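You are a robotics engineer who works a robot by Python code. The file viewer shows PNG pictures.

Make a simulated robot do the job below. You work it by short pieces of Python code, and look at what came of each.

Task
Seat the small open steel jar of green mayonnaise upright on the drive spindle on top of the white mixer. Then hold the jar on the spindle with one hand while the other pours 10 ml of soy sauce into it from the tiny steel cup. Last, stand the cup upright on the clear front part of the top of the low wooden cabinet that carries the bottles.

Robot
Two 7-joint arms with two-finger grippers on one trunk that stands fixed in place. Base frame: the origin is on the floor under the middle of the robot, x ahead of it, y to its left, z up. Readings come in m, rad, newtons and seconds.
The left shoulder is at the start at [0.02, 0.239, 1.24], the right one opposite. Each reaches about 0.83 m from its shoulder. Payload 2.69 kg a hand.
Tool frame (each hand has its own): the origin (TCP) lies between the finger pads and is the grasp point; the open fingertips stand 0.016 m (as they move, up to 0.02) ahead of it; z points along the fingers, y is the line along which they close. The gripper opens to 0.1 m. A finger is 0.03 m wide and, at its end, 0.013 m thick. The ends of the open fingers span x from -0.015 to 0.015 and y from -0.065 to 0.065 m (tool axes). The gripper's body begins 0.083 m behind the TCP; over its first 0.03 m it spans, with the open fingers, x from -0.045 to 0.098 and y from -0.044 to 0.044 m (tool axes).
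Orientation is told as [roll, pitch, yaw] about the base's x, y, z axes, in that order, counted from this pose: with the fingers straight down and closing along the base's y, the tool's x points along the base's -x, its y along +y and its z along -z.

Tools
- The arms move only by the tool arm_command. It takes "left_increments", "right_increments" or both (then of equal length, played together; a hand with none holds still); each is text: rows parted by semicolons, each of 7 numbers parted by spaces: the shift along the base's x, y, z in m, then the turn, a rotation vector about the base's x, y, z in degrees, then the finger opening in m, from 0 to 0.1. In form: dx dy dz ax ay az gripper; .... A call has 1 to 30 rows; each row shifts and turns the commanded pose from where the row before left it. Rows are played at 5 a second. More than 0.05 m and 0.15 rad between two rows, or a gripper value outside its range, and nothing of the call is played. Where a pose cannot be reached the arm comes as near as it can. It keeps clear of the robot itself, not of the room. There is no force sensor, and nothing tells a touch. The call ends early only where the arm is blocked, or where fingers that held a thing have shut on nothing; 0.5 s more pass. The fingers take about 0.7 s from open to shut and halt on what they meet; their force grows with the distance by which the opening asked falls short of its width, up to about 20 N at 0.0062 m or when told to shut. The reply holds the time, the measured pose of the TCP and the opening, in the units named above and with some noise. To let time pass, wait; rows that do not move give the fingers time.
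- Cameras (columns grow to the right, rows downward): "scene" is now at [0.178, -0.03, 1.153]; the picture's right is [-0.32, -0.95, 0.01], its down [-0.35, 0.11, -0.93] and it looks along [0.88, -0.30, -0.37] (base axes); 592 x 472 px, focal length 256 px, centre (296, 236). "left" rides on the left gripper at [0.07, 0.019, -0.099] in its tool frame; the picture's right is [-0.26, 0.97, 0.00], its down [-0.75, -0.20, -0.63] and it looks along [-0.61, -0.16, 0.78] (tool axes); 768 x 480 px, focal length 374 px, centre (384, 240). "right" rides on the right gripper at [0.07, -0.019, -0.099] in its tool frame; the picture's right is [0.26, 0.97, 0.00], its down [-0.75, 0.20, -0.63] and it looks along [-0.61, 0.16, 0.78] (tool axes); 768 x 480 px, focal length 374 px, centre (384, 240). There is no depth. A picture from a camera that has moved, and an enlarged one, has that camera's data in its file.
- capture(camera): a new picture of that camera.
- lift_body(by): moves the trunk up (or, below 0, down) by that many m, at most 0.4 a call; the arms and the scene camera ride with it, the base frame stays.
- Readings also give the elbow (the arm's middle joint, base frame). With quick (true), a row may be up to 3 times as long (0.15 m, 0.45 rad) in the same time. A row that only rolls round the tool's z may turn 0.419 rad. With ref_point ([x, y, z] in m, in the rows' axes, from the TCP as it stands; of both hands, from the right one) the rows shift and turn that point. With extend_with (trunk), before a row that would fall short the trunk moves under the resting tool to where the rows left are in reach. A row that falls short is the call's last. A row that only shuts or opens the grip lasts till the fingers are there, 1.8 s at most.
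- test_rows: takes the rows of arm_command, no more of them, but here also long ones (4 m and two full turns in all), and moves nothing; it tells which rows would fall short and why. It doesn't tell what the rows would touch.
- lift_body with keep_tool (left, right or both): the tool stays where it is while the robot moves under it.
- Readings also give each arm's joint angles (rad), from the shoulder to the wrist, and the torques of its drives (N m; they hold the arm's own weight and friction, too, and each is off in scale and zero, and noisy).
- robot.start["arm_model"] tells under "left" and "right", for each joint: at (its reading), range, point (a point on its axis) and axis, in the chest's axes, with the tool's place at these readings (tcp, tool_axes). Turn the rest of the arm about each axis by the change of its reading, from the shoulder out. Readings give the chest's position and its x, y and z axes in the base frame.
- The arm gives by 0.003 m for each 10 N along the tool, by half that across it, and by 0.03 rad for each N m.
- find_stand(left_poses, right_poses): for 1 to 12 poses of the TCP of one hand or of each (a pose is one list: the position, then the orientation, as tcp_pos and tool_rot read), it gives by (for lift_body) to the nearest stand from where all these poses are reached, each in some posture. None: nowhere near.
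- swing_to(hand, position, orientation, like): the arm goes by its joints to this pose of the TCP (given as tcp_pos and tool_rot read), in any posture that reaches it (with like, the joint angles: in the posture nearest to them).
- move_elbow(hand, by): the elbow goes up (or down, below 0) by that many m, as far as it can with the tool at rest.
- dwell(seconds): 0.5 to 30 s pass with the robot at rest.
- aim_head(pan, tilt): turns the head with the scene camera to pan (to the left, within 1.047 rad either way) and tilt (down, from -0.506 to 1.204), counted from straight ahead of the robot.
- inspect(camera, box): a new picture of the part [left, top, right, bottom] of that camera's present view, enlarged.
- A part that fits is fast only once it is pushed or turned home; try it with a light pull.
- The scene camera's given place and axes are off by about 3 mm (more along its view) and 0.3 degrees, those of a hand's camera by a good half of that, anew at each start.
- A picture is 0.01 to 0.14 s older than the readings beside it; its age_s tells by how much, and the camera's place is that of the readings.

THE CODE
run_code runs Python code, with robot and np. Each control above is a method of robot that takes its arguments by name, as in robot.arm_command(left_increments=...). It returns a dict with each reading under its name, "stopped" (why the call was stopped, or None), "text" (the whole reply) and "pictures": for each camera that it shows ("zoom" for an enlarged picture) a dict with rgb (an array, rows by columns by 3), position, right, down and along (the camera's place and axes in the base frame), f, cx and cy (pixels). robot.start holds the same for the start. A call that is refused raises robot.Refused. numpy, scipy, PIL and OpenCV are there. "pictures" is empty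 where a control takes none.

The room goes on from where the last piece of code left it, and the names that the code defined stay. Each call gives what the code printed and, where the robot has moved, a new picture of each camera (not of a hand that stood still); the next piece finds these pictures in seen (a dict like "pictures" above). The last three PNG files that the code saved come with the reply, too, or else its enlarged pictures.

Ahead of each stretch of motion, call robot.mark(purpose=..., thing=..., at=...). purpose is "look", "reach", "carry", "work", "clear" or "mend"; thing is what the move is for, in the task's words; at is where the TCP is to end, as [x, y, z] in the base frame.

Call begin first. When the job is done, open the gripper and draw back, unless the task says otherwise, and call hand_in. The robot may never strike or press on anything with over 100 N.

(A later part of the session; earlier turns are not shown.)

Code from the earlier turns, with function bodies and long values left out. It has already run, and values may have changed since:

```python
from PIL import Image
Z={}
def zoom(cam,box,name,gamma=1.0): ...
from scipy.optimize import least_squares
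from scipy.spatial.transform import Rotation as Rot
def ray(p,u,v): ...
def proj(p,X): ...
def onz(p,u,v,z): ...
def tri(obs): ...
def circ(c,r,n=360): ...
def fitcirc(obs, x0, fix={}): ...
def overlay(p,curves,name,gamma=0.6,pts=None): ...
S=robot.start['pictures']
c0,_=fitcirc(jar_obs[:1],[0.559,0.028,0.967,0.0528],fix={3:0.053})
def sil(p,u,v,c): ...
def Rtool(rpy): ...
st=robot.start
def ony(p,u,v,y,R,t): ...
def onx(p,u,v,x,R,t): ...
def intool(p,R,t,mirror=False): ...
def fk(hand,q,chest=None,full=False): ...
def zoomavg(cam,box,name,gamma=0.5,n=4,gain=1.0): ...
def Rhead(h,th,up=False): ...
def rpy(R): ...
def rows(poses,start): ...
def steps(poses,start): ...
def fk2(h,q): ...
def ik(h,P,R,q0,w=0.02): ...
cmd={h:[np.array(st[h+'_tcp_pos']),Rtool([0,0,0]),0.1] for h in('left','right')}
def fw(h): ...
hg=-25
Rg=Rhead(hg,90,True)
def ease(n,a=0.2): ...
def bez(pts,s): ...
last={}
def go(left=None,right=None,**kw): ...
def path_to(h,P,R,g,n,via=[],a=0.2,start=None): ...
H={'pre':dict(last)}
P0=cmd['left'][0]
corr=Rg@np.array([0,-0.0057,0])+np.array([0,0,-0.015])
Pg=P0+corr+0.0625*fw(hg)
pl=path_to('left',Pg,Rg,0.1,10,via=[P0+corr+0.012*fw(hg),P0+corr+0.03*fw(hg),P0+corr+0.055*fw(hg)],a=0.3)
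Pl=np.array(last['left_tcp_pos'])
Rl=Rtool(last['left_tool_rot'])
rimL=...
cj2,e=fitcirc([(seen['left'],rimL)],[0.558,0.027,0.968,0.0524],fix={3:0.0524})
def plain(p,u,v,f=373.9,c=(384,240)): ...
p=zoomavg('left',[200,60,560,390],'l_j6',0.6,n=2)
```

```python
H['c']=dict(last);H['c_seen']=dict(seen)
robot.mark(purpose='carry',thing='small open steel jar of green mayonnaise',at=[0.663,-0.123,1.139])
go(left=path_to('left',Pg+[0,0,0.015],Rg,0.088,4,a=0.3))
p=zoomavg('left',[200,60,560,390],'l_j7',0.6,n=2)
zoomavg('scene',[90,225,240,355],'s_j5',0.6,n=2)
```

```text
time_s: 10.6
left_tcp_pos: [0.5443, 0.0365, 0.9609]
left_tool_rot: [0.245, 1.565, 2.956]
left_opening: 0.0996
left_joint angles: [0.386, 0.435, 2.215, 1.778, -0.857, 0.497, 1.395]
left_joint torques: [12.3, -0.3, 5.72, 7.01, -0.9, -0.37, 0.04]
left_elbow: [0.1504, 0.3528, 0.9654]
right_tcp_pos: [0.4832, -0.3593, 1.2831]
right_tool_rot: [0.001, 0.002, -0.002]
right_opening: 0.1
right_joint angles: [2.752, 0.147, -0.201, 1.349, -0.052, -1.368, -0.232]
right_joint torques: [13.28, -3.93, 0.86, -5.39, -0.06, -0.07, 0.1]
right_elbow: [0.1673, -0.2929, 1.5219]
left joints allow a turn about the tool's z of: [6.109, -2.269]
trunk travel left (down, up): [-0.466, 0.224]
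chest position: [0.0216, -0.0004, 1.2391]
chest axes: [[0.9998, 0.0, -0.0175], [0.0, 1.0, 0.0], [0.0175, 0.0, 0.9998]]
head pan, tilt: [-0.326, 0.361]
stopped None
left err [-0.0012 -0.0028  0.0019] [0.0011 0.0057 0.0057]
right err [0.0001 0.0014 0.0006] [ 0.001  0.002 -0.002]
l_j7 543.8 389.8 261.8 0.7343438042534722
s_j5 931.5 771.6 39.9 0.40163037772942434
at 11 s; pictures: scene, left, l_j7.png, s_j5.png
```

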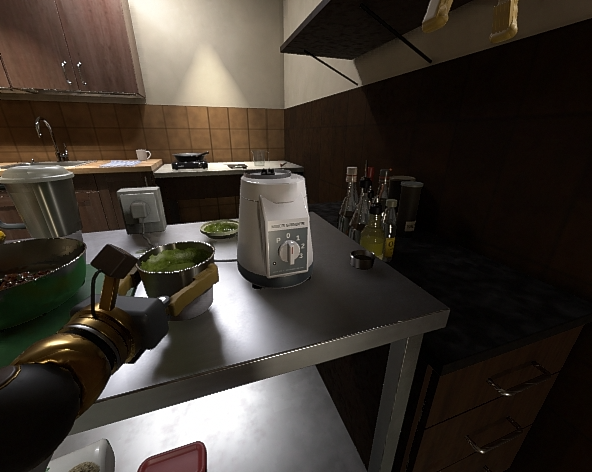

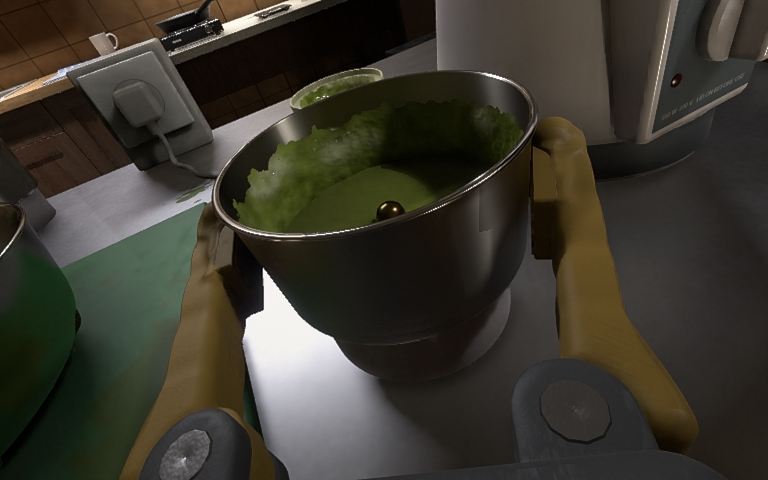

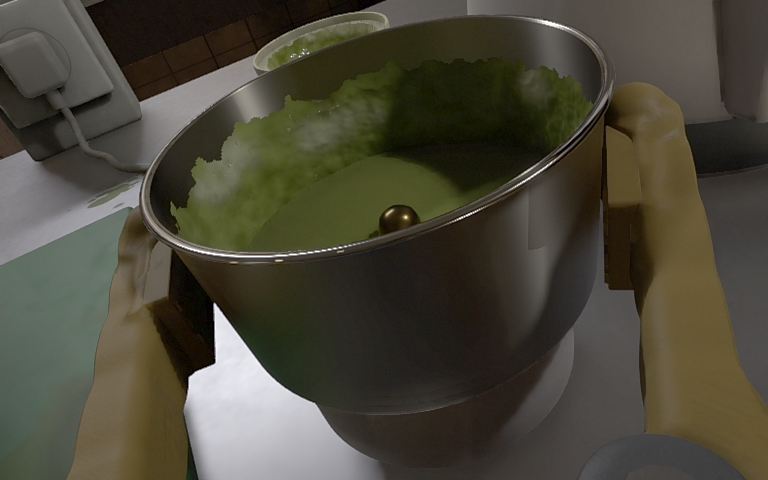

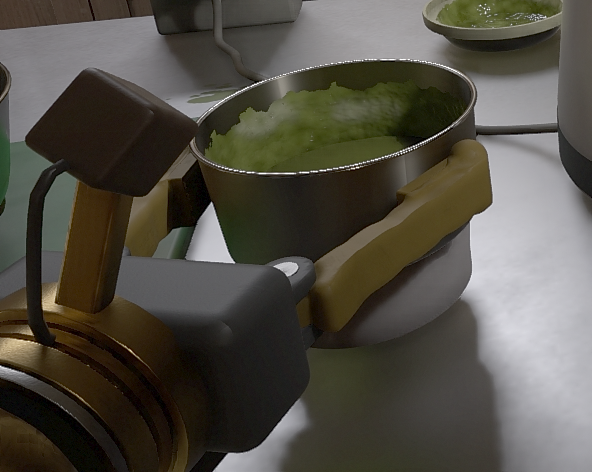

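```python
def campose(h,P,R):
    s=1 if h=='left' else -1
    p0=S[h];R0=Rtool(st[h+'_tool_rot'])
    return dict(position=P+R@np.array([0.07,0.019*s,-0.099]),right=R@R0.T@p0['right'],down=R@R0.T@p0['down'],along=R@R0.T@p0['along'],f=373.9,cx=384,cy=240)
hs=-52
Rs=Rhead(hs,90,True)
Phov=np.array([0.6752,-0.1375,1.166])-0.020*fw(hs)+[0.0015,0.002,0]
P0=cmd['left'][0]
pl=path_to('left',Phov,Rs,0.088,20,via=[[P0[0],P0[1],1.13],[0.555,0.03,1.23],[0.63,-0.075,1.19]],a=0.25)
for p_,R_,g in pl[::2]:
    c=p_+R_@[0,0,0.02];print(c.round(3),'dist',np.linalg.norm(c[:2]-[0.668,-0.143]).round(3),'base z',round(c[2]-0.061,3))
CUP=np.array([0.6075,-0.3265]);hr=35;th0=8
Rc=Rhead(hr,th0)
Pway=np.array([0.54,-0.345,1.17])
print(proj(campose('right',Pway,Rc),circ([0.675,-0.138,1.085],0.046,8)).round())
prr=path_to('right',Pway,Rc,0.1,20,a=0.25)
print(steps(pl,cmd['left']),steps(prr,cmd['right']))
print(robot.test_rows(left_increments=rows(pl,cmd['left']),right_increments=rows(prr,cmd['right']))['text'])
seq=[(Pway,Rc,0.1),(np.r_[CUP,0.96],Rc,0.07),(np.r_[CUP,0.906],Rc,0.07),(np.array([0.6,-0.3,1.2]),Rc,0.07),(np.array([0.68,-0.135,1.21]),Rhead(hr,th0+15),0.07),(np.array([0.685,-0.13,1.205]),Rhead(hr,th0+40),0.07),(np.array([0.68,-0.135,1.21]),Rhead(hr,th0+15),0.07),(np.array([0.55,-0.4,1.15]),Rhead(10,th0),0.07),(np.array([0.52,-0.58,0.85]),Rhead(-10,th0),0.07),(np.array([0.52,-0.58,0.797]),Rhead(-10,th0),0.07)]
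print(robot.test_rows(right_increments=rows(seq,cmd['right']))['text'])
for q in [(352,55),(470,0),(432,63),(359,85)]:
    o,d=ray(S['scene'],*q);print('wall',(o+d*(-0.88-o[1])/d[1]).round(2))
o,d=ray(S['scene'],352,55);zs=(o+d*(-0.88-o[1])/d[1])[2]
print('shelf',onz(S['scene'],281,52,zs).round(2),onz(S['scene'],330,0,zs).round(2))
```

```text
[0.564 0.031 0.967] dist 0.203 base z 0.906
[0.564 0.03  1.003] dist 0.202 base z 0.942
[0.565 0.027 1.06 ] dist 0.198 base z 0.999
[0.572 0.016 1.12 ] dist 0.186 base z 1.059
[ 0.585 -0.003  1.161] dist 0.163 base z 1.1
[ 0.603 -0.029  1.183] dist 0.131 base z 1.122
[ 0.626 -0.062  1.188] dist 0.091 base z 1.127
[ 0.65  -0.097  1.182] dist 0.049 base z 1.121
[ 0.667 -0.122  1.173] dist 0.021 base z 1.112
[ 0.675 -0.133  1.167] dist 0.012 base z 1.106
[[382. 358.]
 [412. 366.]
 [445. 363.]
 [466. 349.]
 [460. 331.]
 [427. 320.]
 [388. 325.]
 [371. 342.]]
[0.0329 0.0314] [0.0085 0.0417]
every row is in reach
every row is in reach
wall [ 1.71 -0.88  1.57]
wall [ 0.98 -0.88  1.55]
wall [ 1.09 -0.88  1.4 ]
wall [ 1.61 -0.88  1.41]
shelf [ 1.79 -0.49  1.57] [ 1.17 -0.48  1.57]
at 11 s; pictures: scene
```

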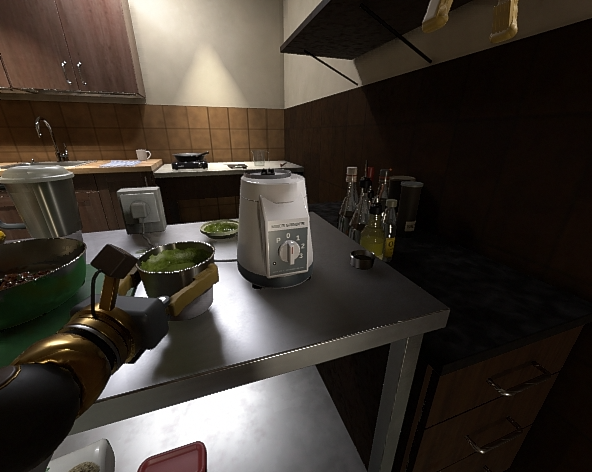

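```python
robot.mark(purpose='carry',thing='small open steel jar of green mayonnaise',at=[0.663,-0.122,1.139])
go(left=pl,right=prr)
zoomavg('scene',[205,105,335,205],'s_h1',0.6,n=2)
zoomavg('right',[330,300,520,470],'r_h1',0.6,n=3)
```

```text
time_s: 15.2
left_tcp_pos: [0.6626, -0.1212, 1.1687]
left_tool_rot: [-0.551, 1.565, 1.683]
left_opening: 0.0996
left_joint angles: [1.33, 0.209, 1.766, 1.248, 0.223, 0.11, 1.059]
left_joint torques: [21.21, -1.16, 9.43, 1.92, -0.15, -0.92, 0.06]
left_elbow: [0.3337, 0.2792, 1.1683]
right_tcp_pos: [0.5392, -0.3453, 1.1703]
right_tool_rot: [0.003, -0.142, 0.611]
right_opening: 0.1
right_joint angles: [2.573, 0.311, -0.01, 1.429, -0.176, -1.009, -0.721]
right_joint torques: [15.58, -4.24, 2.12, -5.02, -0.01, 0.1, 0.11]
right_elbow: [0.2086, -0.3362, 1.4821]
left joints allow a turn about the tool's z of: [6.283, -3.491]
right joints allow a turn about the tool's z of: [4.363, -2.618]
trunk travel left (down, up): [-0.466, 0.224]
chest position: [0.0218, -0.0005, 1.2391]
chest axes: [[0.9998, 0.0, -0.0177], [0.0, 1.0, 0.0], [0.0177, 0.0, 0.9998]]
head pan, tilt: [-0.326, 0.361]
stopped None
left err [-0.0018 -0.0015  0.0027] [ 0.0058  0.0006 -0.    ]
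right err [-0.0008 -0.0003  0.0003] [ 0.0038 -0.0002  0.0006]
s_h1 1168.3 414.4 604.9 0.405390493777676
r_h1 1055.6 268.2 -169.4 0.820987104882345
at 15 s; pictures: scene, right, left, s_h1.png, r_h1.png
```

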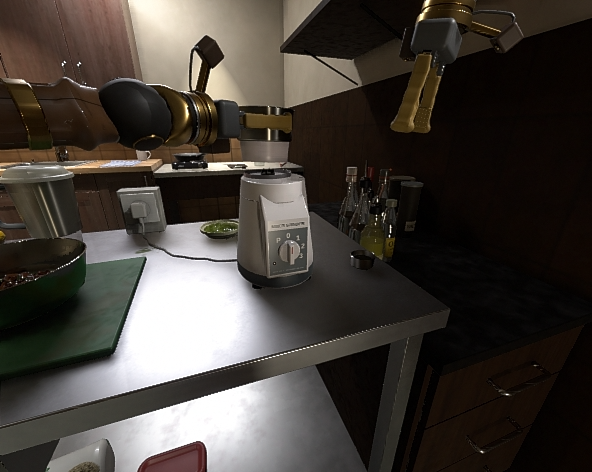

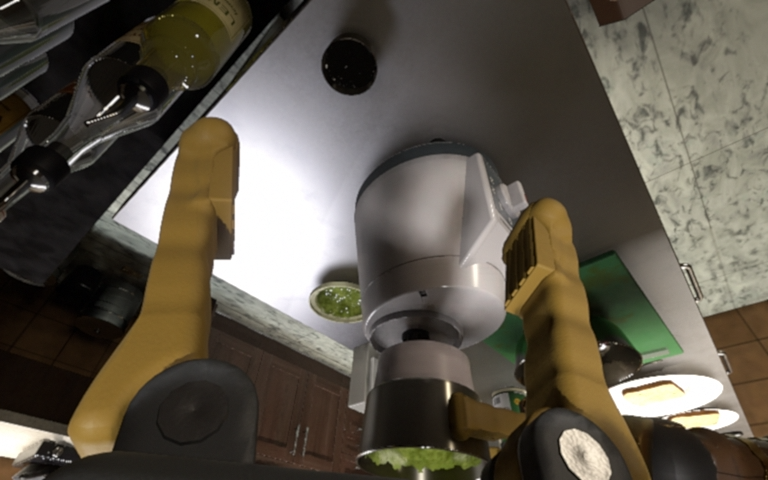

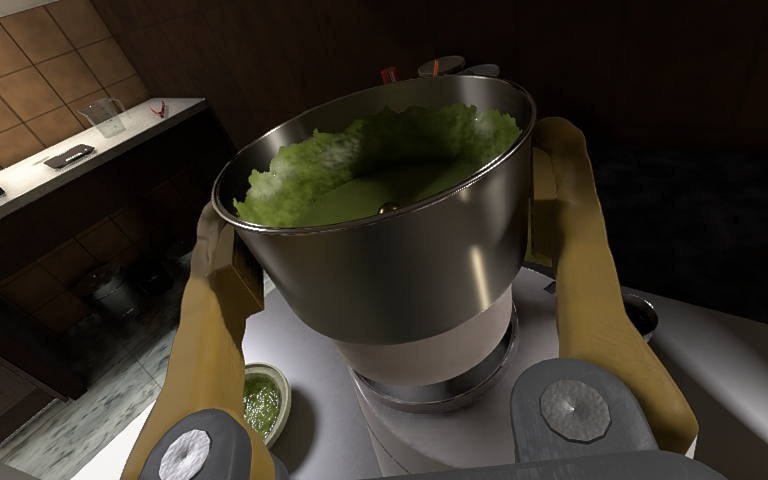

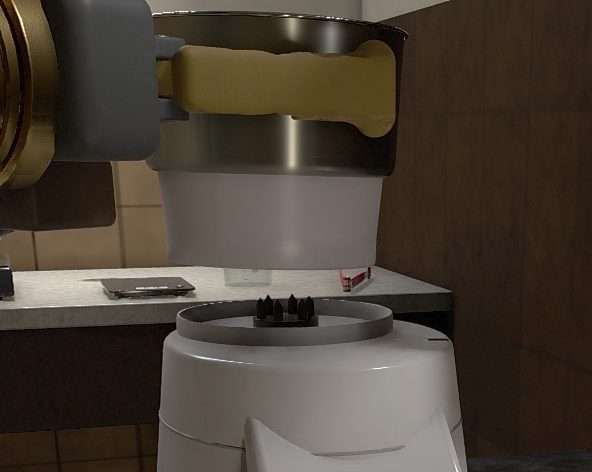

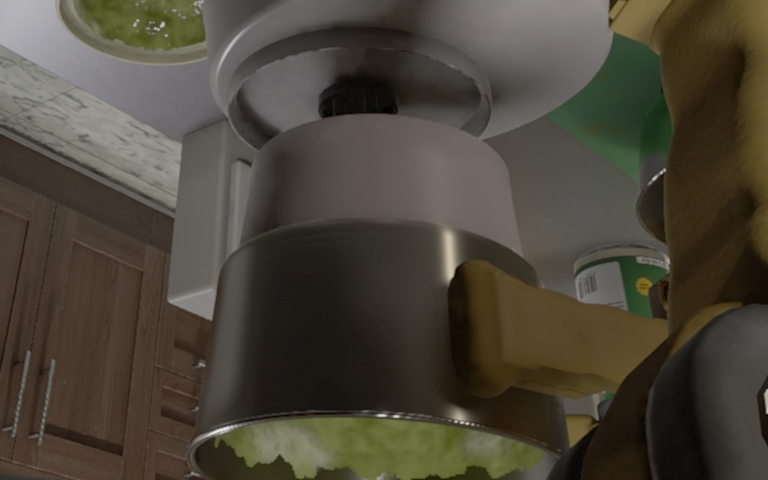

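```python
H['h']=dict(last);H['h_seen']=dict(seen)
zoomavg('left',[200,60,560,420],'l_h1',0.6,n=2)
zoomavg('left',[320,275,540,425],'l_h2',0.6,n=2)
zoomavg('scene',[230,100,305,182],'s_h2',0.6,n=2)
```

```text
l_h1 498.5 389.3 240.0 1.6249461986400462
l_h2 1196.4 236.8 -112.0 0.9104026511863426
s_h2 1476.7 460.0 782.8 0.4054030195449687
at 15 s; pictures: l_h1.png, l_h2.png, s_h2.png
```

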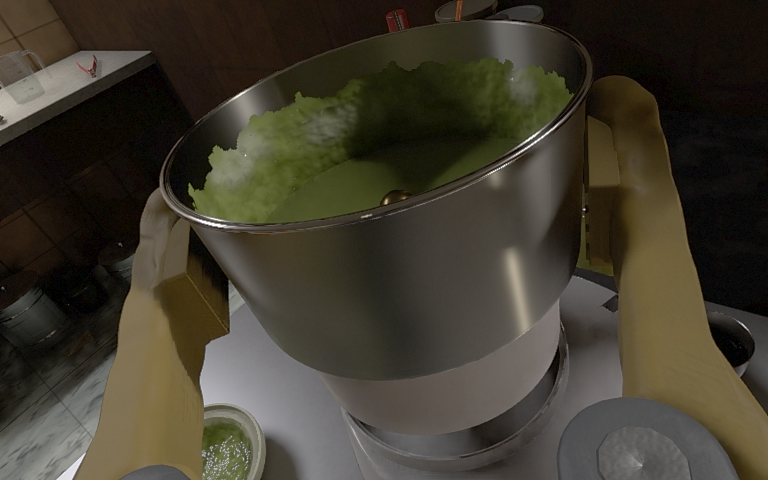

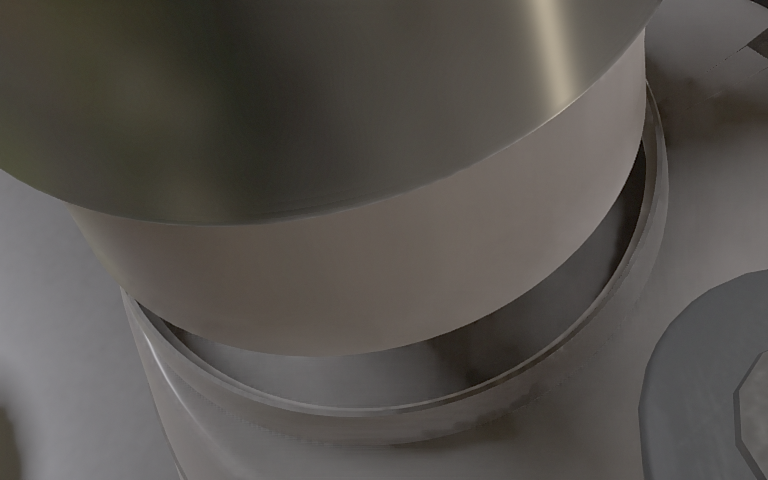

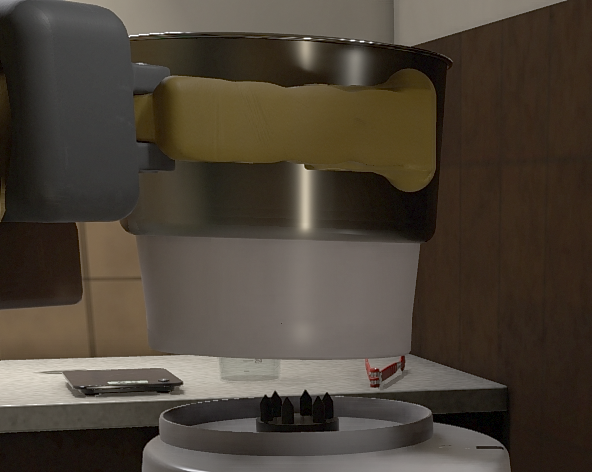

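```python
def circ3(c,ax,r,n=1440):
    ax=np.array(ax,float);ax/=np.linalg.norm(ax);u=np.cross([0,1,0],ax);u/=np.linalg.norm(u);v=np.cross(ax,u)
    t=np.linspace(0,2*np.pi,n,endpoint=False)[:,None]
    return c+r*(np.cos(t)*u+np.sin(t)*v)
def cres(p,C3,pts):
    C=proj(p,C3);n=len(C);sc=np.linalg.norm(C3.mean(0)-p['position'])/p['f']*1000
    pts=np.array(pts,float)
    i=np.argmin(((C[None]-pts[:,None])**2).sum(2),1);t=C[(i+1)%n]-C[i-1];t/=np.linalg.norm(t,axis=1)[:,None]
    e=pts-C[i];return (t[:,0]*e[:,1]-t[:,1]*e[:,0])*sc
def sres(p,c,ax,prof,pts):
    out=[]
    for q in pts:
        o,d=ray(p,*q);n=np.cross(d,ax);dist=abs((o-c)@n)/np.linalg.norm(n)
        t=np.linalg.lstsq(np.stack([d,-ax],1),c-o,rcond=None)[0]
        out.append((dist-prof(t[1]))*1000)
    return np.array(out)
obs={'left':dict(rim=[(Z['l_h1'],[(164,180),(180,140),(230,99),(300,63),(380,35),(450,23),(520,23),(565,36),(589,68),(575,103),(530,143),(470,178),(400,205),(320,223),(250,228),(195,217)])],
  base=[(Z['l_h2'],[(135,300),(180,329),(250,351),(320,357),(400,346),(480,318),(550,271),(610,207),(640,145)])],
  ring=[(Z['l_h2'],[(135,315),(175,358),(230,392),(300,412),(370,415),(450,402),(520,372),(580,326),(630,260),(658,190),(660,130)])]),
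 'right':dict(rim=[(Z['r_h1'],[(191,458),(210,435),(280,419),(360,414),(440,419),(510,434),(555,452)])],
  base=[(Z['r_h1'],[(258,152),(280,133),(320,118),(375,113),(430,120),(480,139),(505,162)])],
  ring=[(Z['r_h1'],[(245,143),(228,112),(243,82),(280,60),(350,47),(410,51),(460,70),(490,102),(484,130)])],
  skirt=[(Z['r_h1'],[(250,180),(511,190)])],wall=[(Z['r_h1'],[(215,300),(203,400),(563,410)])]),
 'scene':dict(base=[(Z['s_h2'],[(170,354),(220,357),(290,359),(350,358),(395,356)])],
  ring=[(Z['s_h2'],[(185,404),(240,398),(360,398),(410,402),(410,421),(360,428),(230,430),(185,425)])],
  rim=[(Z['s_h2'],[(170,34),(240,34),(310,38),(400,46)])],
  skirt=[(Z['s_h2'],[(148,340),(146,300),(412,340),(415,300)])],ringsil=[(Z['s_h2'],[(159,417),(433,413)])],rimsil=[(Z['s_h2'],[(453,62)])],wall=[(Z['s_h2'],[(440,180)])])}
def fitjar(obs,x0):
    def res(x):
        b=x[:3];ax=np.array([x[3],x[4],1]);ax/=np.linalg.norm(ax);rc=x[5:8];rb,rr,hj=x[8:11];out=[]
        for k,(cam,o) in enumerate(obs.items()):
            d=x[11+3*k:14+3*k]
            for p,pts in o.get('rim',[]): out+=list(cres(p,circ3(b+d+hj*ax,ax,0.0524),pts)/0.3)
            for p,pts in o.get('base',[]): out+=list(cres(p,circ3(b+d,ax,rb),pts)/0.3)
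            for p,pts in o.get('ring',[]): out+=list(cres(p,circ3(rc+d,[0,0,1],rr),pts)/0.3)
            for p,pts in o.get('skirt',[]): out+=list(sres(p,b+d,ax,lambda z:rb+0.06*max(z,0),pts)/0.3)
            for p,pts in o.get('wall',[]): out+=list(sres(p,b+d,ax,lambda z:0.0491+0.057*(z-0.036),pts)/0.3)
            for p,pts in o.get('rimsil',[]): out+=list(sres(p,b+d,ax,lambda z:0.0535,pts)/0.3)
            for p,pts in o.get('ringsil',[]): out+=list(sres(p,rc+d,np.array([0,0,1.]),lambda z:rr,pts)/0.3)
            out+=list(d/(0.003 if cam=='scene' else 0.0015))
        out+=[(rb-0.0417)/0.0005,(rr-0.0455)/0.001,(hj-0.085)/0.0007]
        return np.array(out)
    s=least_squares(res,np.r_[x0,0.0417,0.0455,0.085,np.zeros(3*len(obs))],x_scale=0.001,loss='soft_l1')
    x=s.x;print('base',x[:3].round(4),'tilt deg',np.degrees(x[3:5]).round(2),'ring',x[5:8].round(4),'diff',(x[5:8]-x[:3]).round(4),x[8:11].round(4),x[11:].round(4),'rms',np.sqrt(np.mean(s.fun**2)).round(2))
    return x
xj=fitjar(obs,[0.672,-0.134,1.107,0.03,-0.04,0.675,-0.138,1.085])
for drop in obs: fitjar({k:v for k,v in obs.items() if k!=drop},xj[:8])
```

```text
base [ 0.674  -0.1339  1.1039] tilt deg [ 0.76 -1.63] ring [ 0.6778 -0.1391  1.083 ] diff [ 0.0038 -0.0052 -0.0209] [0.0421 0.0449 0.0855] [ 0.0018  0.0003  0.0012 -0.0005 -0.     -0.0035 -0.0059 -0.0012  0.002 ] rms 0.83
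base [ 0.6727 -0.1342  1.101 ] tilt deg [ 0.9  -1.57] ring [ 0.6765 -0.1393  1.0803] diff [ 0.0038 -0.0052 -0.0208] [0.042  0.0449 0.0855] [ 0.0007  0.0002 -0.0007 -0.0048 -0.0009  0.0048] rms 0.88
base [ 0.6751 -0.1339  1.1054] tilt deg [ 0.73 -1.61] ring [ 0.6791 -0.1393  1.0844] diff [ 0.0041 -0.0054 -0.0209] [0.0421 0.0452 0.0855] [ 0.0008  0.0003 -0.0002 -0.0069 -0.0012  0.0006] rms 0.77
base [ 0.6747 -0.1338  1.1029] tilt deg [ 0.74 -1.66] ring [ 0.6784 -0.139   1.0819] diff [ 0.0038 -0.0052 -0.021 ] [0.0421 0.0449 0.0854] [ 0.0012  0.0002  0.0023 -0.0012 -0.0002 -0.0023] rms 0.74
at 15 s; pictures: none, as the robot has not moved
```

```python
ax=np.array([xj[3],xj[4],1]);ax/=np.linalg.norm(ax)
dR=Rot.from_rotvec(np.cross(ax,[0,0,1])).as_matrix()
P0,R0,_=cmd['left']
b=P0+(xj[:3]-np.array(last['left_tcp_pos']))
P1=b+dR@(P0-b)+[0.0038,-0.0052,0]
P2=P1+[0,0,-0.0155]
pl=path_to('left',P2,dR@R0,0.088,6,via=[P1+[0,0,-0.002],P1+[0,0,-0.008]],a=0.3)
go(left=pl)
zoomavg('left',[200,60,560,420],'l_i1',0.6,n=2)
zoomavg('scene',[230,106,305,188],'s_i2',0.6,n=2)
zoomavg('right',[330,300,520,470],'r_i1',0.6,n=3)
```

```text
time_s: 17.5
left_tcp_pos: [0.6643, -0.125, 1.1524]
left_tool_rot: [2.929, 1.542, -1.121]
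left_opening: 0.0996
left_joint angles: [1.246, 0.176, 1.843, 1.206, 0.176, 0.073, 1.009]
left_joint torques: [20.25, -1.33, 9.15, 3.39, -0.08, -0.88, 0.04]
left_elbow: [0.3288, 0.2686, 1.1412]
right_tcp_pos: [0.5388, -0.3453, 1.1701]
right_tool_rot: [0.003, -0.142, 0.611]
right_opening: 0.1
right_joint angles: [2.574, 0.311, -0.01, 1.431, -0.176, -1.007, -0.721]
right_joint torques: [15.1, -4.29, 2.15, -4.94, -0.03, 0.05, 0.08]
right_elbow: [0.2086, -0.3362, 1.4821]
left joints allow a turn about the tool's z of: [5.585, -3.142]
trunk travel left (down, up): [-0.466, 0.224]
chest position: [0.0218, -0.0006, 1.2391]
chest axes: [[0.9998, 0.0, -0.0177], [0.0, 1.0, 0.0001], [0.0177, -0.0001, 0.9998]]
head pan, tilt: [-0.326, 0.361]
stopped None
left err [-0.003  -0.0019  0.0024] [ 0.0026  0.0007 -0.0008]
right err [-0.0012 -0.0003  0.0001] [ 0.0038 -0.0002  0.0006]
l_i1 498.5 389.3 240.0 1.3398075810185186
s_i2 1476.7 460.0 748.3 0.4049884762940907
r_i1 1055.6 268.2 -169.4 2.036777339185238
at 17 s; pictures: scene, left, l_i1.png, s_i2.png, r_i1.png
```

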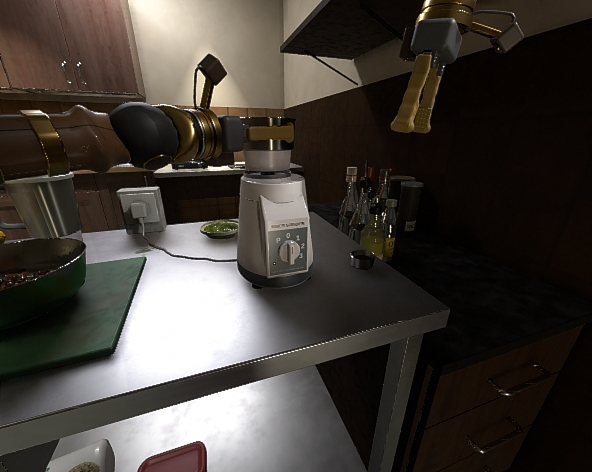

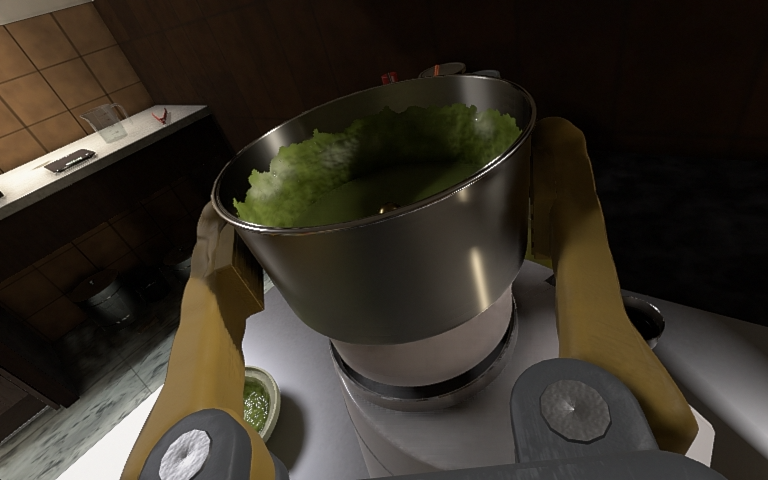

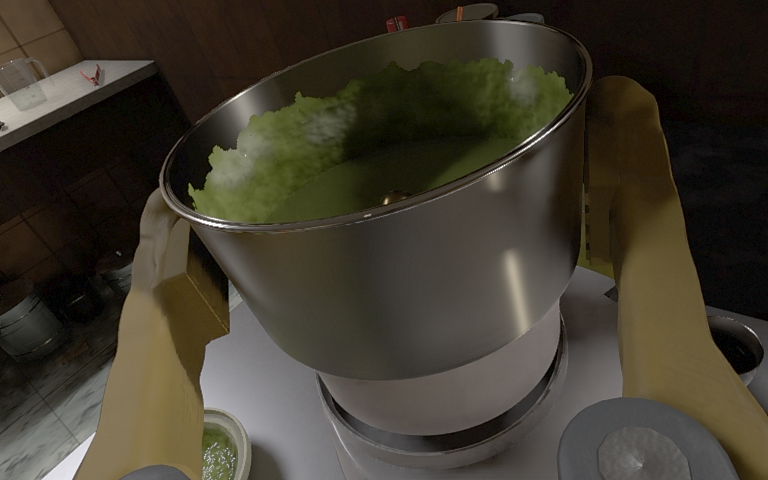

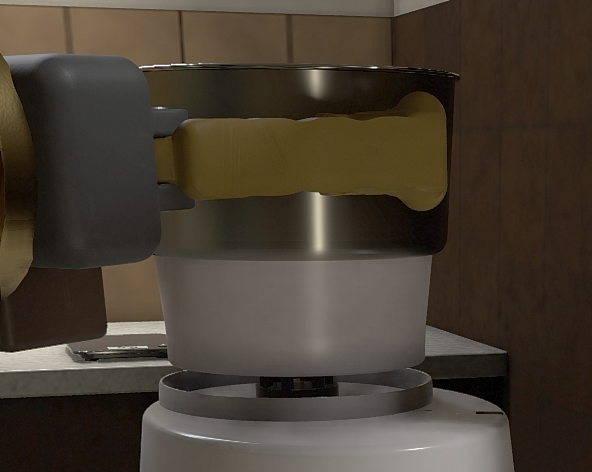

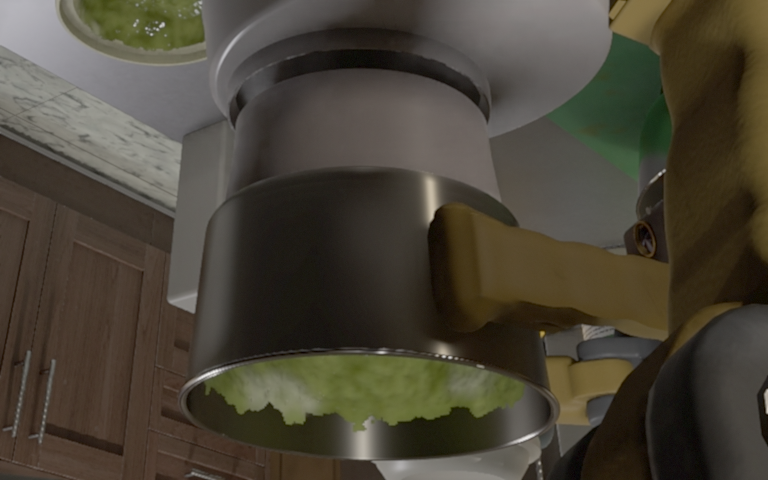

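```python
obs2={'left':dict(rim=[(Z['l_i1'],obs['left']['rim'][0][1])],base=[(Z['l_i1'],[(345,408),(380,429),(425,435),(480,425),(520,400),(550,362)])],
   ring=[(Z['l_i1'],[(320,385),(337,418),(375,445),(425,455),(480,443),(525,418),(555,380),(565,345)])]),
 'right':dict(rim=[(Z['r_i1'],[(183,400),(205,376),(270,357),(350,351),(430,356),(500,372),(545,394),(557,415),(530,439),(470,453),(390,458),(300,452),(220,433)])],
  base=[(Z['r_i1'],[(240,113),(265,90),(310,73),(365,68),(420,76),(460,93),(484,116)])],ring=[(Z['r_i1'],obs['right']['ring'][0][1][1:-1])],skirt=[(Z['r_i1'],[(233,150),(491,150)])]),
 'scene':dict(base=[(Z['s_i2'],[(185,370),(230,374),(300,376),(370,373),(410,368)])],ring=obs['scene']['ring'],ringsil=obs['scene']['ringsil'],
  rim=[(Z['s_i2'],[(180,66),(300,65),(400,69)])],skirt=[(Z['s_i2'],[(168,355),(165,320),(425,355),(427,320)])],rimsil=[(Z['s_i2'],[(461,76)])])}
xj2=fitjar(obs2,[0.677,-0.139,1.089,0,0,0.6778,-0.139,1.083])
d=xj2[5:8]-xj2[:3]
if np.linalg.norm(d[:2])<0.002:
    P0,R0,_=cmd['left']
    Pseat=P0+[d[0],d[1],d[2]-0.0075]
    robot.mark(purpose='carry',thing='jar onto the drive spindle of the white mixer',at=Pseat.round(3).tolist())
    go(left=path_to('left',Pseat,R0,0.088,6,via=[P0+[d[0],d[1],-0.004]],a=0.3))
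    zoomavg('left',[200,60,560,420],'l_k1',0.6,n=2)
    zoomavg('scene',[230,106,305,188],'s_k2',0.6,n=2)
    zoomavg('right',[330,300,520,470],'r_k1',0.6,n=3)
```

```text
base [ 0.6759 -0.1404  1.0884] tilt deg [ 0.14 -0.04] ring [ 0.6767 -0.1404  1.0824] diff [ 0.0008  0.     -0.006 ] [0.0418 0.0446 0.0853] [ 0.0031  0.0001  0.0008 -0.0008 -0.0002 -0.0021 -0.0065  0.0001  0.0028] rms 1.01
time_s: 19.0
left_tcp_pos: [0.6645, -0.1237, 1.1449]
left_tool_rot: [2.917, 1.534, -1.134]
left_opening: 0.0996
left_joint angles: [1.215, 0.166, 1.869, 1.185, 0.161, 0.052, 0.988]
left_joint torques: [14.02, -1.78, 4.01, 1.91, -0.17, 0.08, -0.15]
left_elbow: [0.3248, 0.2655, 1.1379]
right_tcp_pos: [0.5388, -0.3455, 1.171]
right_tool_rot: [0.001, -0.143, 0.611]
right_opening: 0.1
right_joint angles: [2.573, 0.311, -0.01, 1.431, -0.176, -1.007, -0.721]
right_joint torques: [14.49, -4.43, 2.13, -5.1, 0.02, 0.05, 0.08]
right_elbow: [0.2086, -0.3362, 1.4821]
left joints allow a turn about the tool's z of: [5.411, -2.967]
trunk travel left (down, up): [-0.466, 0.224]
chest position: [0.0194, 0.0009, 1.2389]
chest axes: [[0.9999, 0.0, -0.0167], [0.0, 1.0, -0.0003], [0.0167, 0.0003, 0.9999]]
head pan, tilt: [-0.326, 0.361]
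stopped None
left err [-0.0036 -0.0006  0.0084] [-0.0048 -0.0024 -0.0018]
right err [-0.0012 -0.0005  0.001 ] [ 0.0027 -0.0022  0.0003]
l_k1 498.5 389.3 240.0 0.9198038736979167
s_k2 1476.7 460.0 748.3 0.4062034757214842
r_k1 1055.6 268.2 -169.4 2.286259789206656
at 19 s; pictures: scene, left, l_k1.png, s_k2.png, r_k1.png
```

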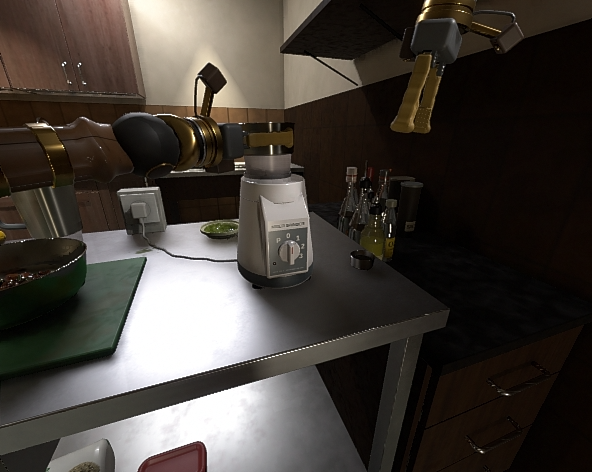

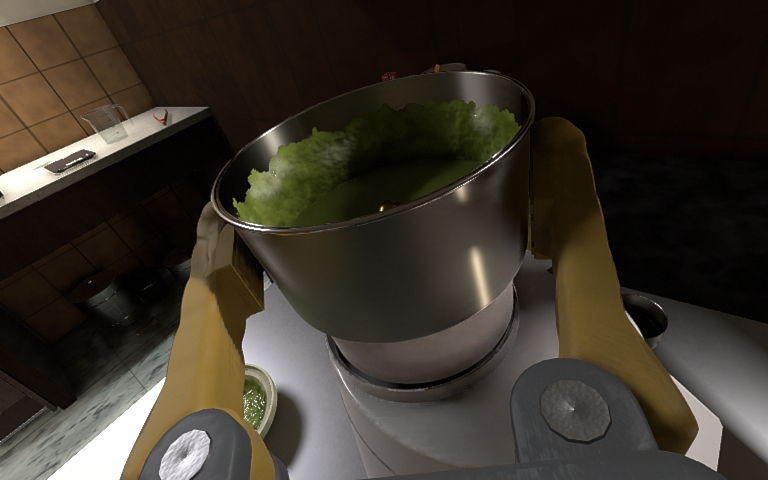

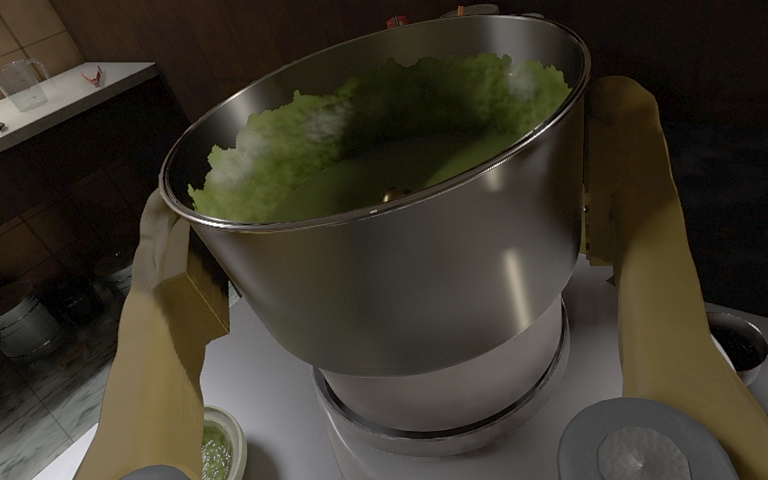

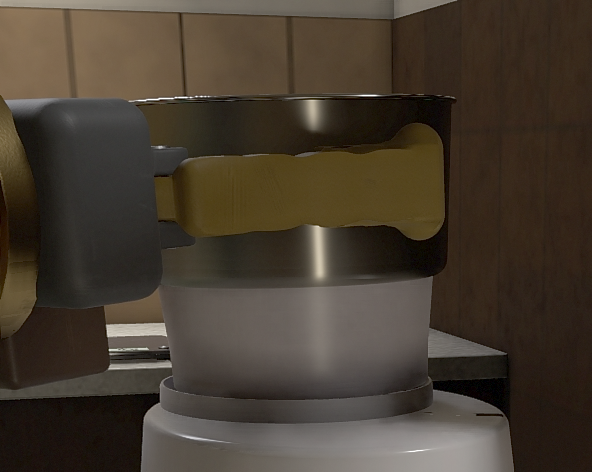

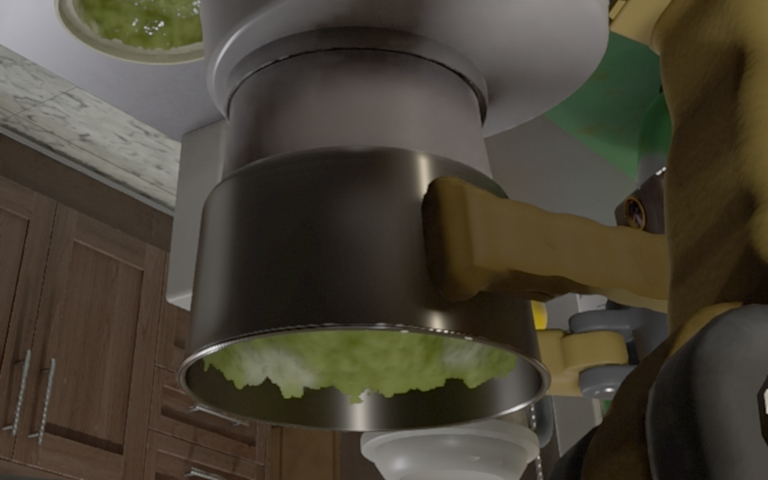

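```python
H['k']=dict(last);H['k_seen']=dict(seen)
obs3={'left':dict(rim=[(Z['l_k1'],[(164,180),(180,140),(230,96),(300,59),(380,31),(450,19),(520,18),(565,32),(587,62),(575,96),(530,137),(470,173),(400,202),(320,222),(250,228),(195,217)])],
   ring=[(Z['l_k1'],[(316,378),(333,408),(375,436),(425,443),(480,432),(525,406),(555,370),(566,335)])]),
 'right':dict(rim=[(Z['r_k1'],[(181,376),(205,351),(270,332),(350,326),(430,331),(500,347),(538,366),(548,385),(525,408),(470,422),(390,429),(300,425),(220,408)])],
  ring=[(Z['r_k1'],[(227,108),(243,80),(280,59),(350,46),(410,50),(460,71),(486,102)])],skirt=[(Z['r_k1'],[(226,150),(486,150)])]),
 'scene':dict(ring=[(Z['s_k2'],[(185,394),(230,399),(300,400),(370,396),(410,390)])],ringsil=[(Z['s_k2'],[(160,385),(433,381)])],
  rim=[(Z['s_k2'],[(180,98),(300,96),(400,96)])],skirt=[(Z['s_k2'],[(173,370),(170,340),(428,370),(429,340)])],rimsil=[(Z['s_k2'],[(457,100)])])}
xj3=fitjar(obs3,[0.677,-0.139,1.080,0,0,0.6778,-0.139,1.083])
# ring floor depth from the earlier pictures
top=[(Z['l_top'],np.array([(133,262),(152,185),(215,118),(300,92),(400,95),(500,131),(580,200),(620,300),(590,385),(510,444),(410,461),(300,443),(200,388),(150,328)],float))]
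ct,e=fitcirc(top,[0.675,-0.138,1.085,0.045],fix={3:0.045});print(ct,e)
fl=[(Z['l_top'],np.array([(150,240),(165,305),(215,365),(300,414),(400,430),(500,415),(575,360),(605,285)],float))]
print('floor',fitcirc(fl,[*ct[:2],1.078,0.043],fix={0:ct[0],1:ct[1]}))
zoomavg('scene',[238,160,298,190],'s_k3',0.6,n=2)
zoomavg('left',[315,275,535,415],'l_k3',0.6,n=2)
zoomavg('right',[360,305,475,360],'r_k3',0.6,n=3)
```

```text
base [ 0.676  -0.1403  1.0817] tilt deg [0.26 1.2 ] ring [ 0.6761 -0.1388  1.0816] diff [ 0.      0.0015 -0.0001] [0.0419 0.0443 0.085 ] [ 0.0036  0.0009  0.0006 -0.0009 -0.0004 -0.0017 -0.0041 -0.0016  0.003 ] rms 1.18
[ 0.6772 -0.1397  1.0802  0.045 ] 0.39
floor (array([ 0.6772, -0.1397,  1.0747,  0.0424]), np.float64(0.43))
s_k3 2531.3 572.3 837.9 0.4067158392502672
l_k3 1281.8 243.4 -120.0 1.2506646050347223
r_k3 2496.8 160.3 -377.7 1.4218457906459843
at 19 s; pictures: s_k3.png, l_k3.png, r_k3.png
```

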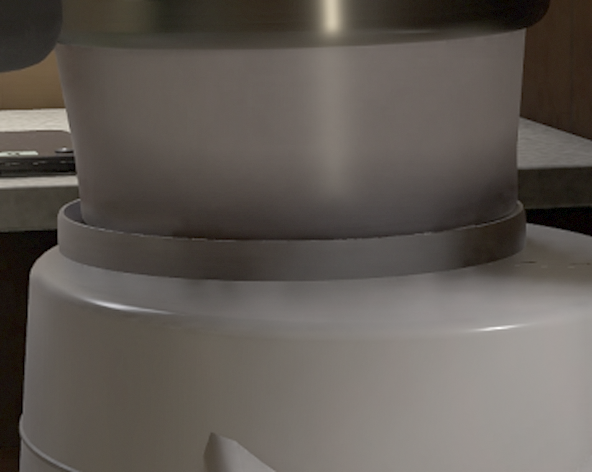

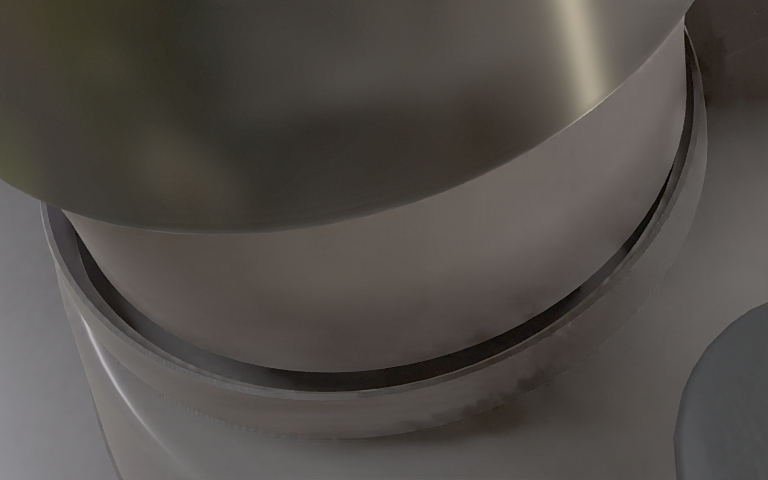

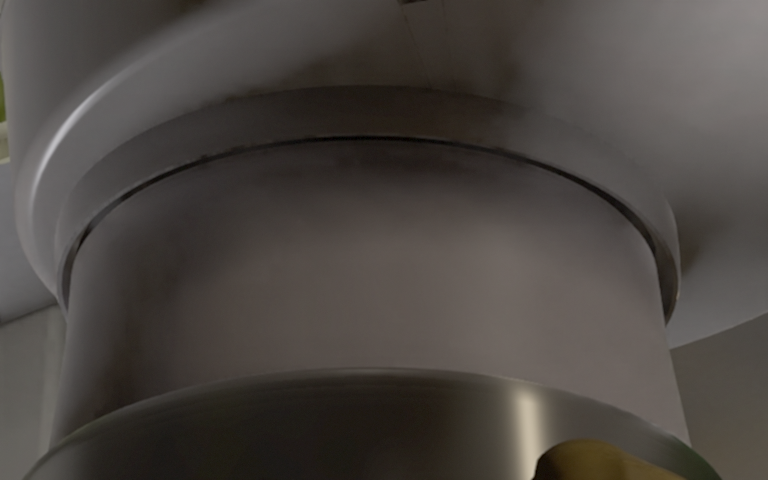

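```python
P0,R0,_=cmd['left']
ax=np.array([np.radians(0.35),np.radians(0.8),1]);ax/=np.linalg.norm(ax)
dR=Rot.from_rotvec(np.cross(ax,[0,0,1])).as_matrix()
b=P0+R0@[-0.062,0,0.02]
P1=b+dR@(P0-b)+[0.0003,0.0019,0.0065]
robot.mark(purpose='mend',thing='jar on the drive spindle',at=P1.round(3).tolist())
go(left=path_to('left',P1,dR@R0,0.088,4,via=[P0+[0,0,0.006]],a=0.3))
zoomavg('scene',[230,106,305,188],'s_m2',0.6,n=2)
zoomavg('left',[200,60,560,420],'l_m1',0.6,n=2)
zoomavg('right',[330,300,520,470],'r_m1',0.6,n=3)
zoomavg('scene',[238,160,298,190],'s_m3',0.6,n=2)
zoomavg('left',[315,275,535,415],'l_m3',0.6,n=2)
zoomavg('right',[360,305,475,360],'r_m3',0.6,n=3)
```

```text
time_s: 20.2
left_tcp_pos: [0.6658, -0.1233, 1.1447]
left_tool_rot: [-3.022, 1.553, -0.792]
left_opening: 0.0996
left_joint angles: [1.244, 0.178, 1.833, 1.196, 0.176, 0.059, 1.004]
left_joint torques: [19.54, -0.51, 8.9, 2.7, -0.24, -0.65, -0.09]
left_elbow: [0.3274, 0.2683, 1.1411]
right_tcp_pos: [0.5395, -0.3453, 1.1694]
right_tool_rot: [0.003, -0.142, 0.611]
right_opening: 0.1
right_joint angles: [2.574, 0.311, -0.01, 1.431, -0.176, -1.007, -0.721]
right_joint torques: [15.33, -4.58, 2.37, -5.08, -0.04, 0.06, 0.07]
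right_elbow: [0.2086, -0.3362, 1.4821]
left joints allow a turn about the tool's z of: [5.585, -3.142]
trunk travel left (down, up): [-0.466, 0.224]
chest position: [0.0219, -0.0003, 1.2391]
chest axes: [[0.9998, 0.0, -0.0176], [0.0, 1.0, 0.0002], [0.0176, -0.0002, 0.9998]]
head pan, tilt: [-0.326, 0.361]
stopped None
left err [-0.0023 -0.0013  0.0016] [ 0.0019  0.0068 -0.0039]
right err [-0.0005 -0.0003 -0.0006] [ 0.0038 -0.0002  0.0006]
s_m2 1476.7 460.0 748.3 0.4056863404718278
l_m1 498.5 389.3 240.0 0.41188060619212963
r_m1 1055.6 268.2 -169.4 0.6295818543513072
s_m3 2531.3 572.3 837.9 0.4070003531073446
l_m3 1281.8 243.4 -120.0 1.262681297019676
r_m3 2496.8 160.3 -377.7 0.9518167003022444
at 20 s; pictures: scene, left, s_m3.png, l_m3.png, r_m3.png
```

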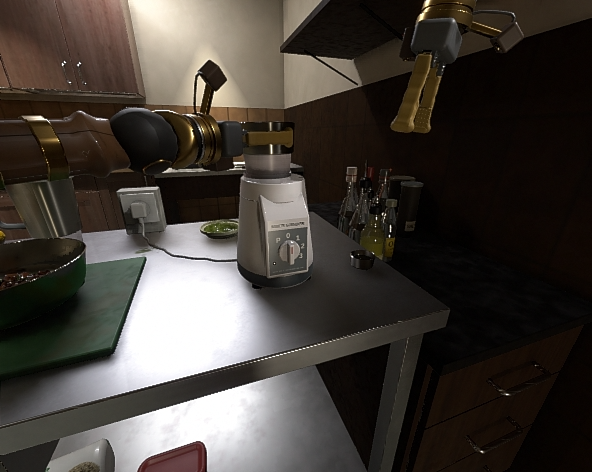

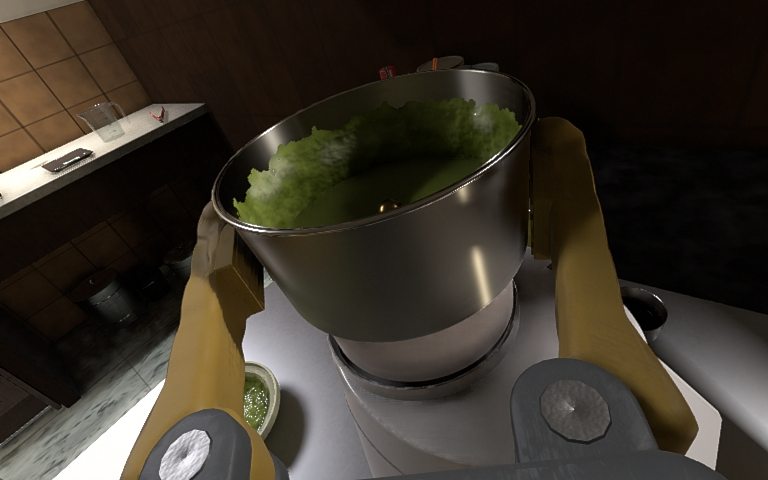

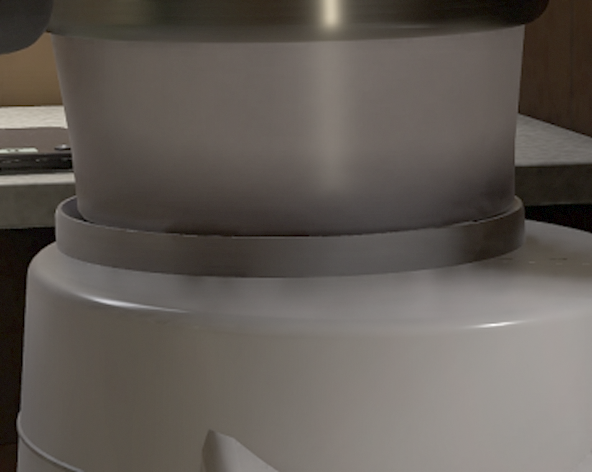

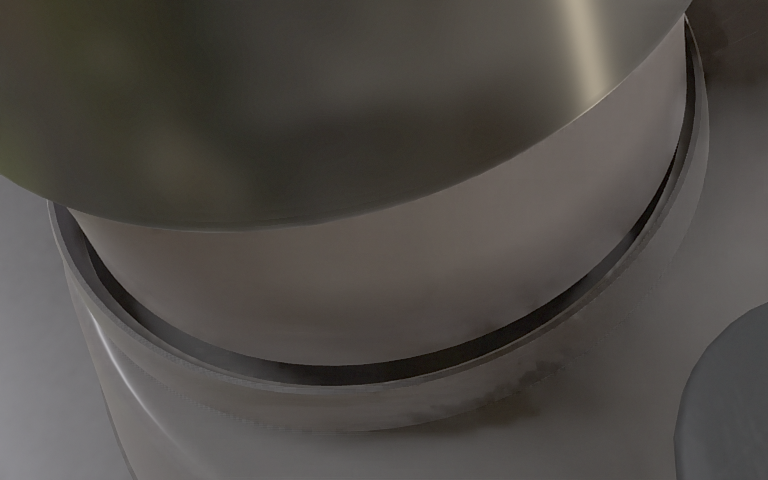

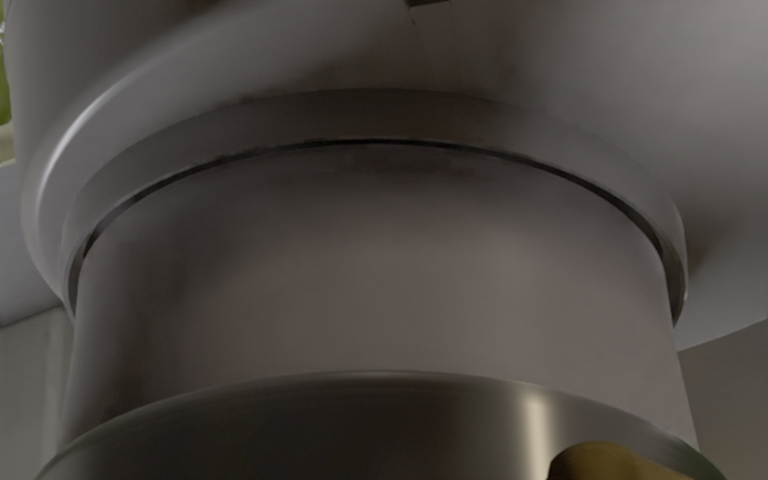

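```python
H['m']=dict(last);H['m_seen']=dict(seen)
from scipy.ndimage import map_coordinates,gaussian_filter
def jarcurves(x,k):
    d=x[11+3*k:14+3*k];ax=np.array([x[3],x[4],1]);ax/=np.linalg.norm(ax)
    return [circ3(x[:3]+d+x[10]*ax,ax,0.0524,300),circ3(x[:3]+d,ax,x[8],300),circ3(x[5:8]+d,[0,0,1],x[9],300)]
def show(name,gamma=0.6,gain=1.0):
    Image.fromarray((255*np.clip(gain*Z[name]['rgb']/255.,0,1)**gamma).astype(np.uint8)).save(name+'_.png')
for n in('l_m1','s_m2','r_m1'): show(n)
```

```text
at 20 s; pictures: l_m1_.png, s_m2_.png, r_m1_.png
```

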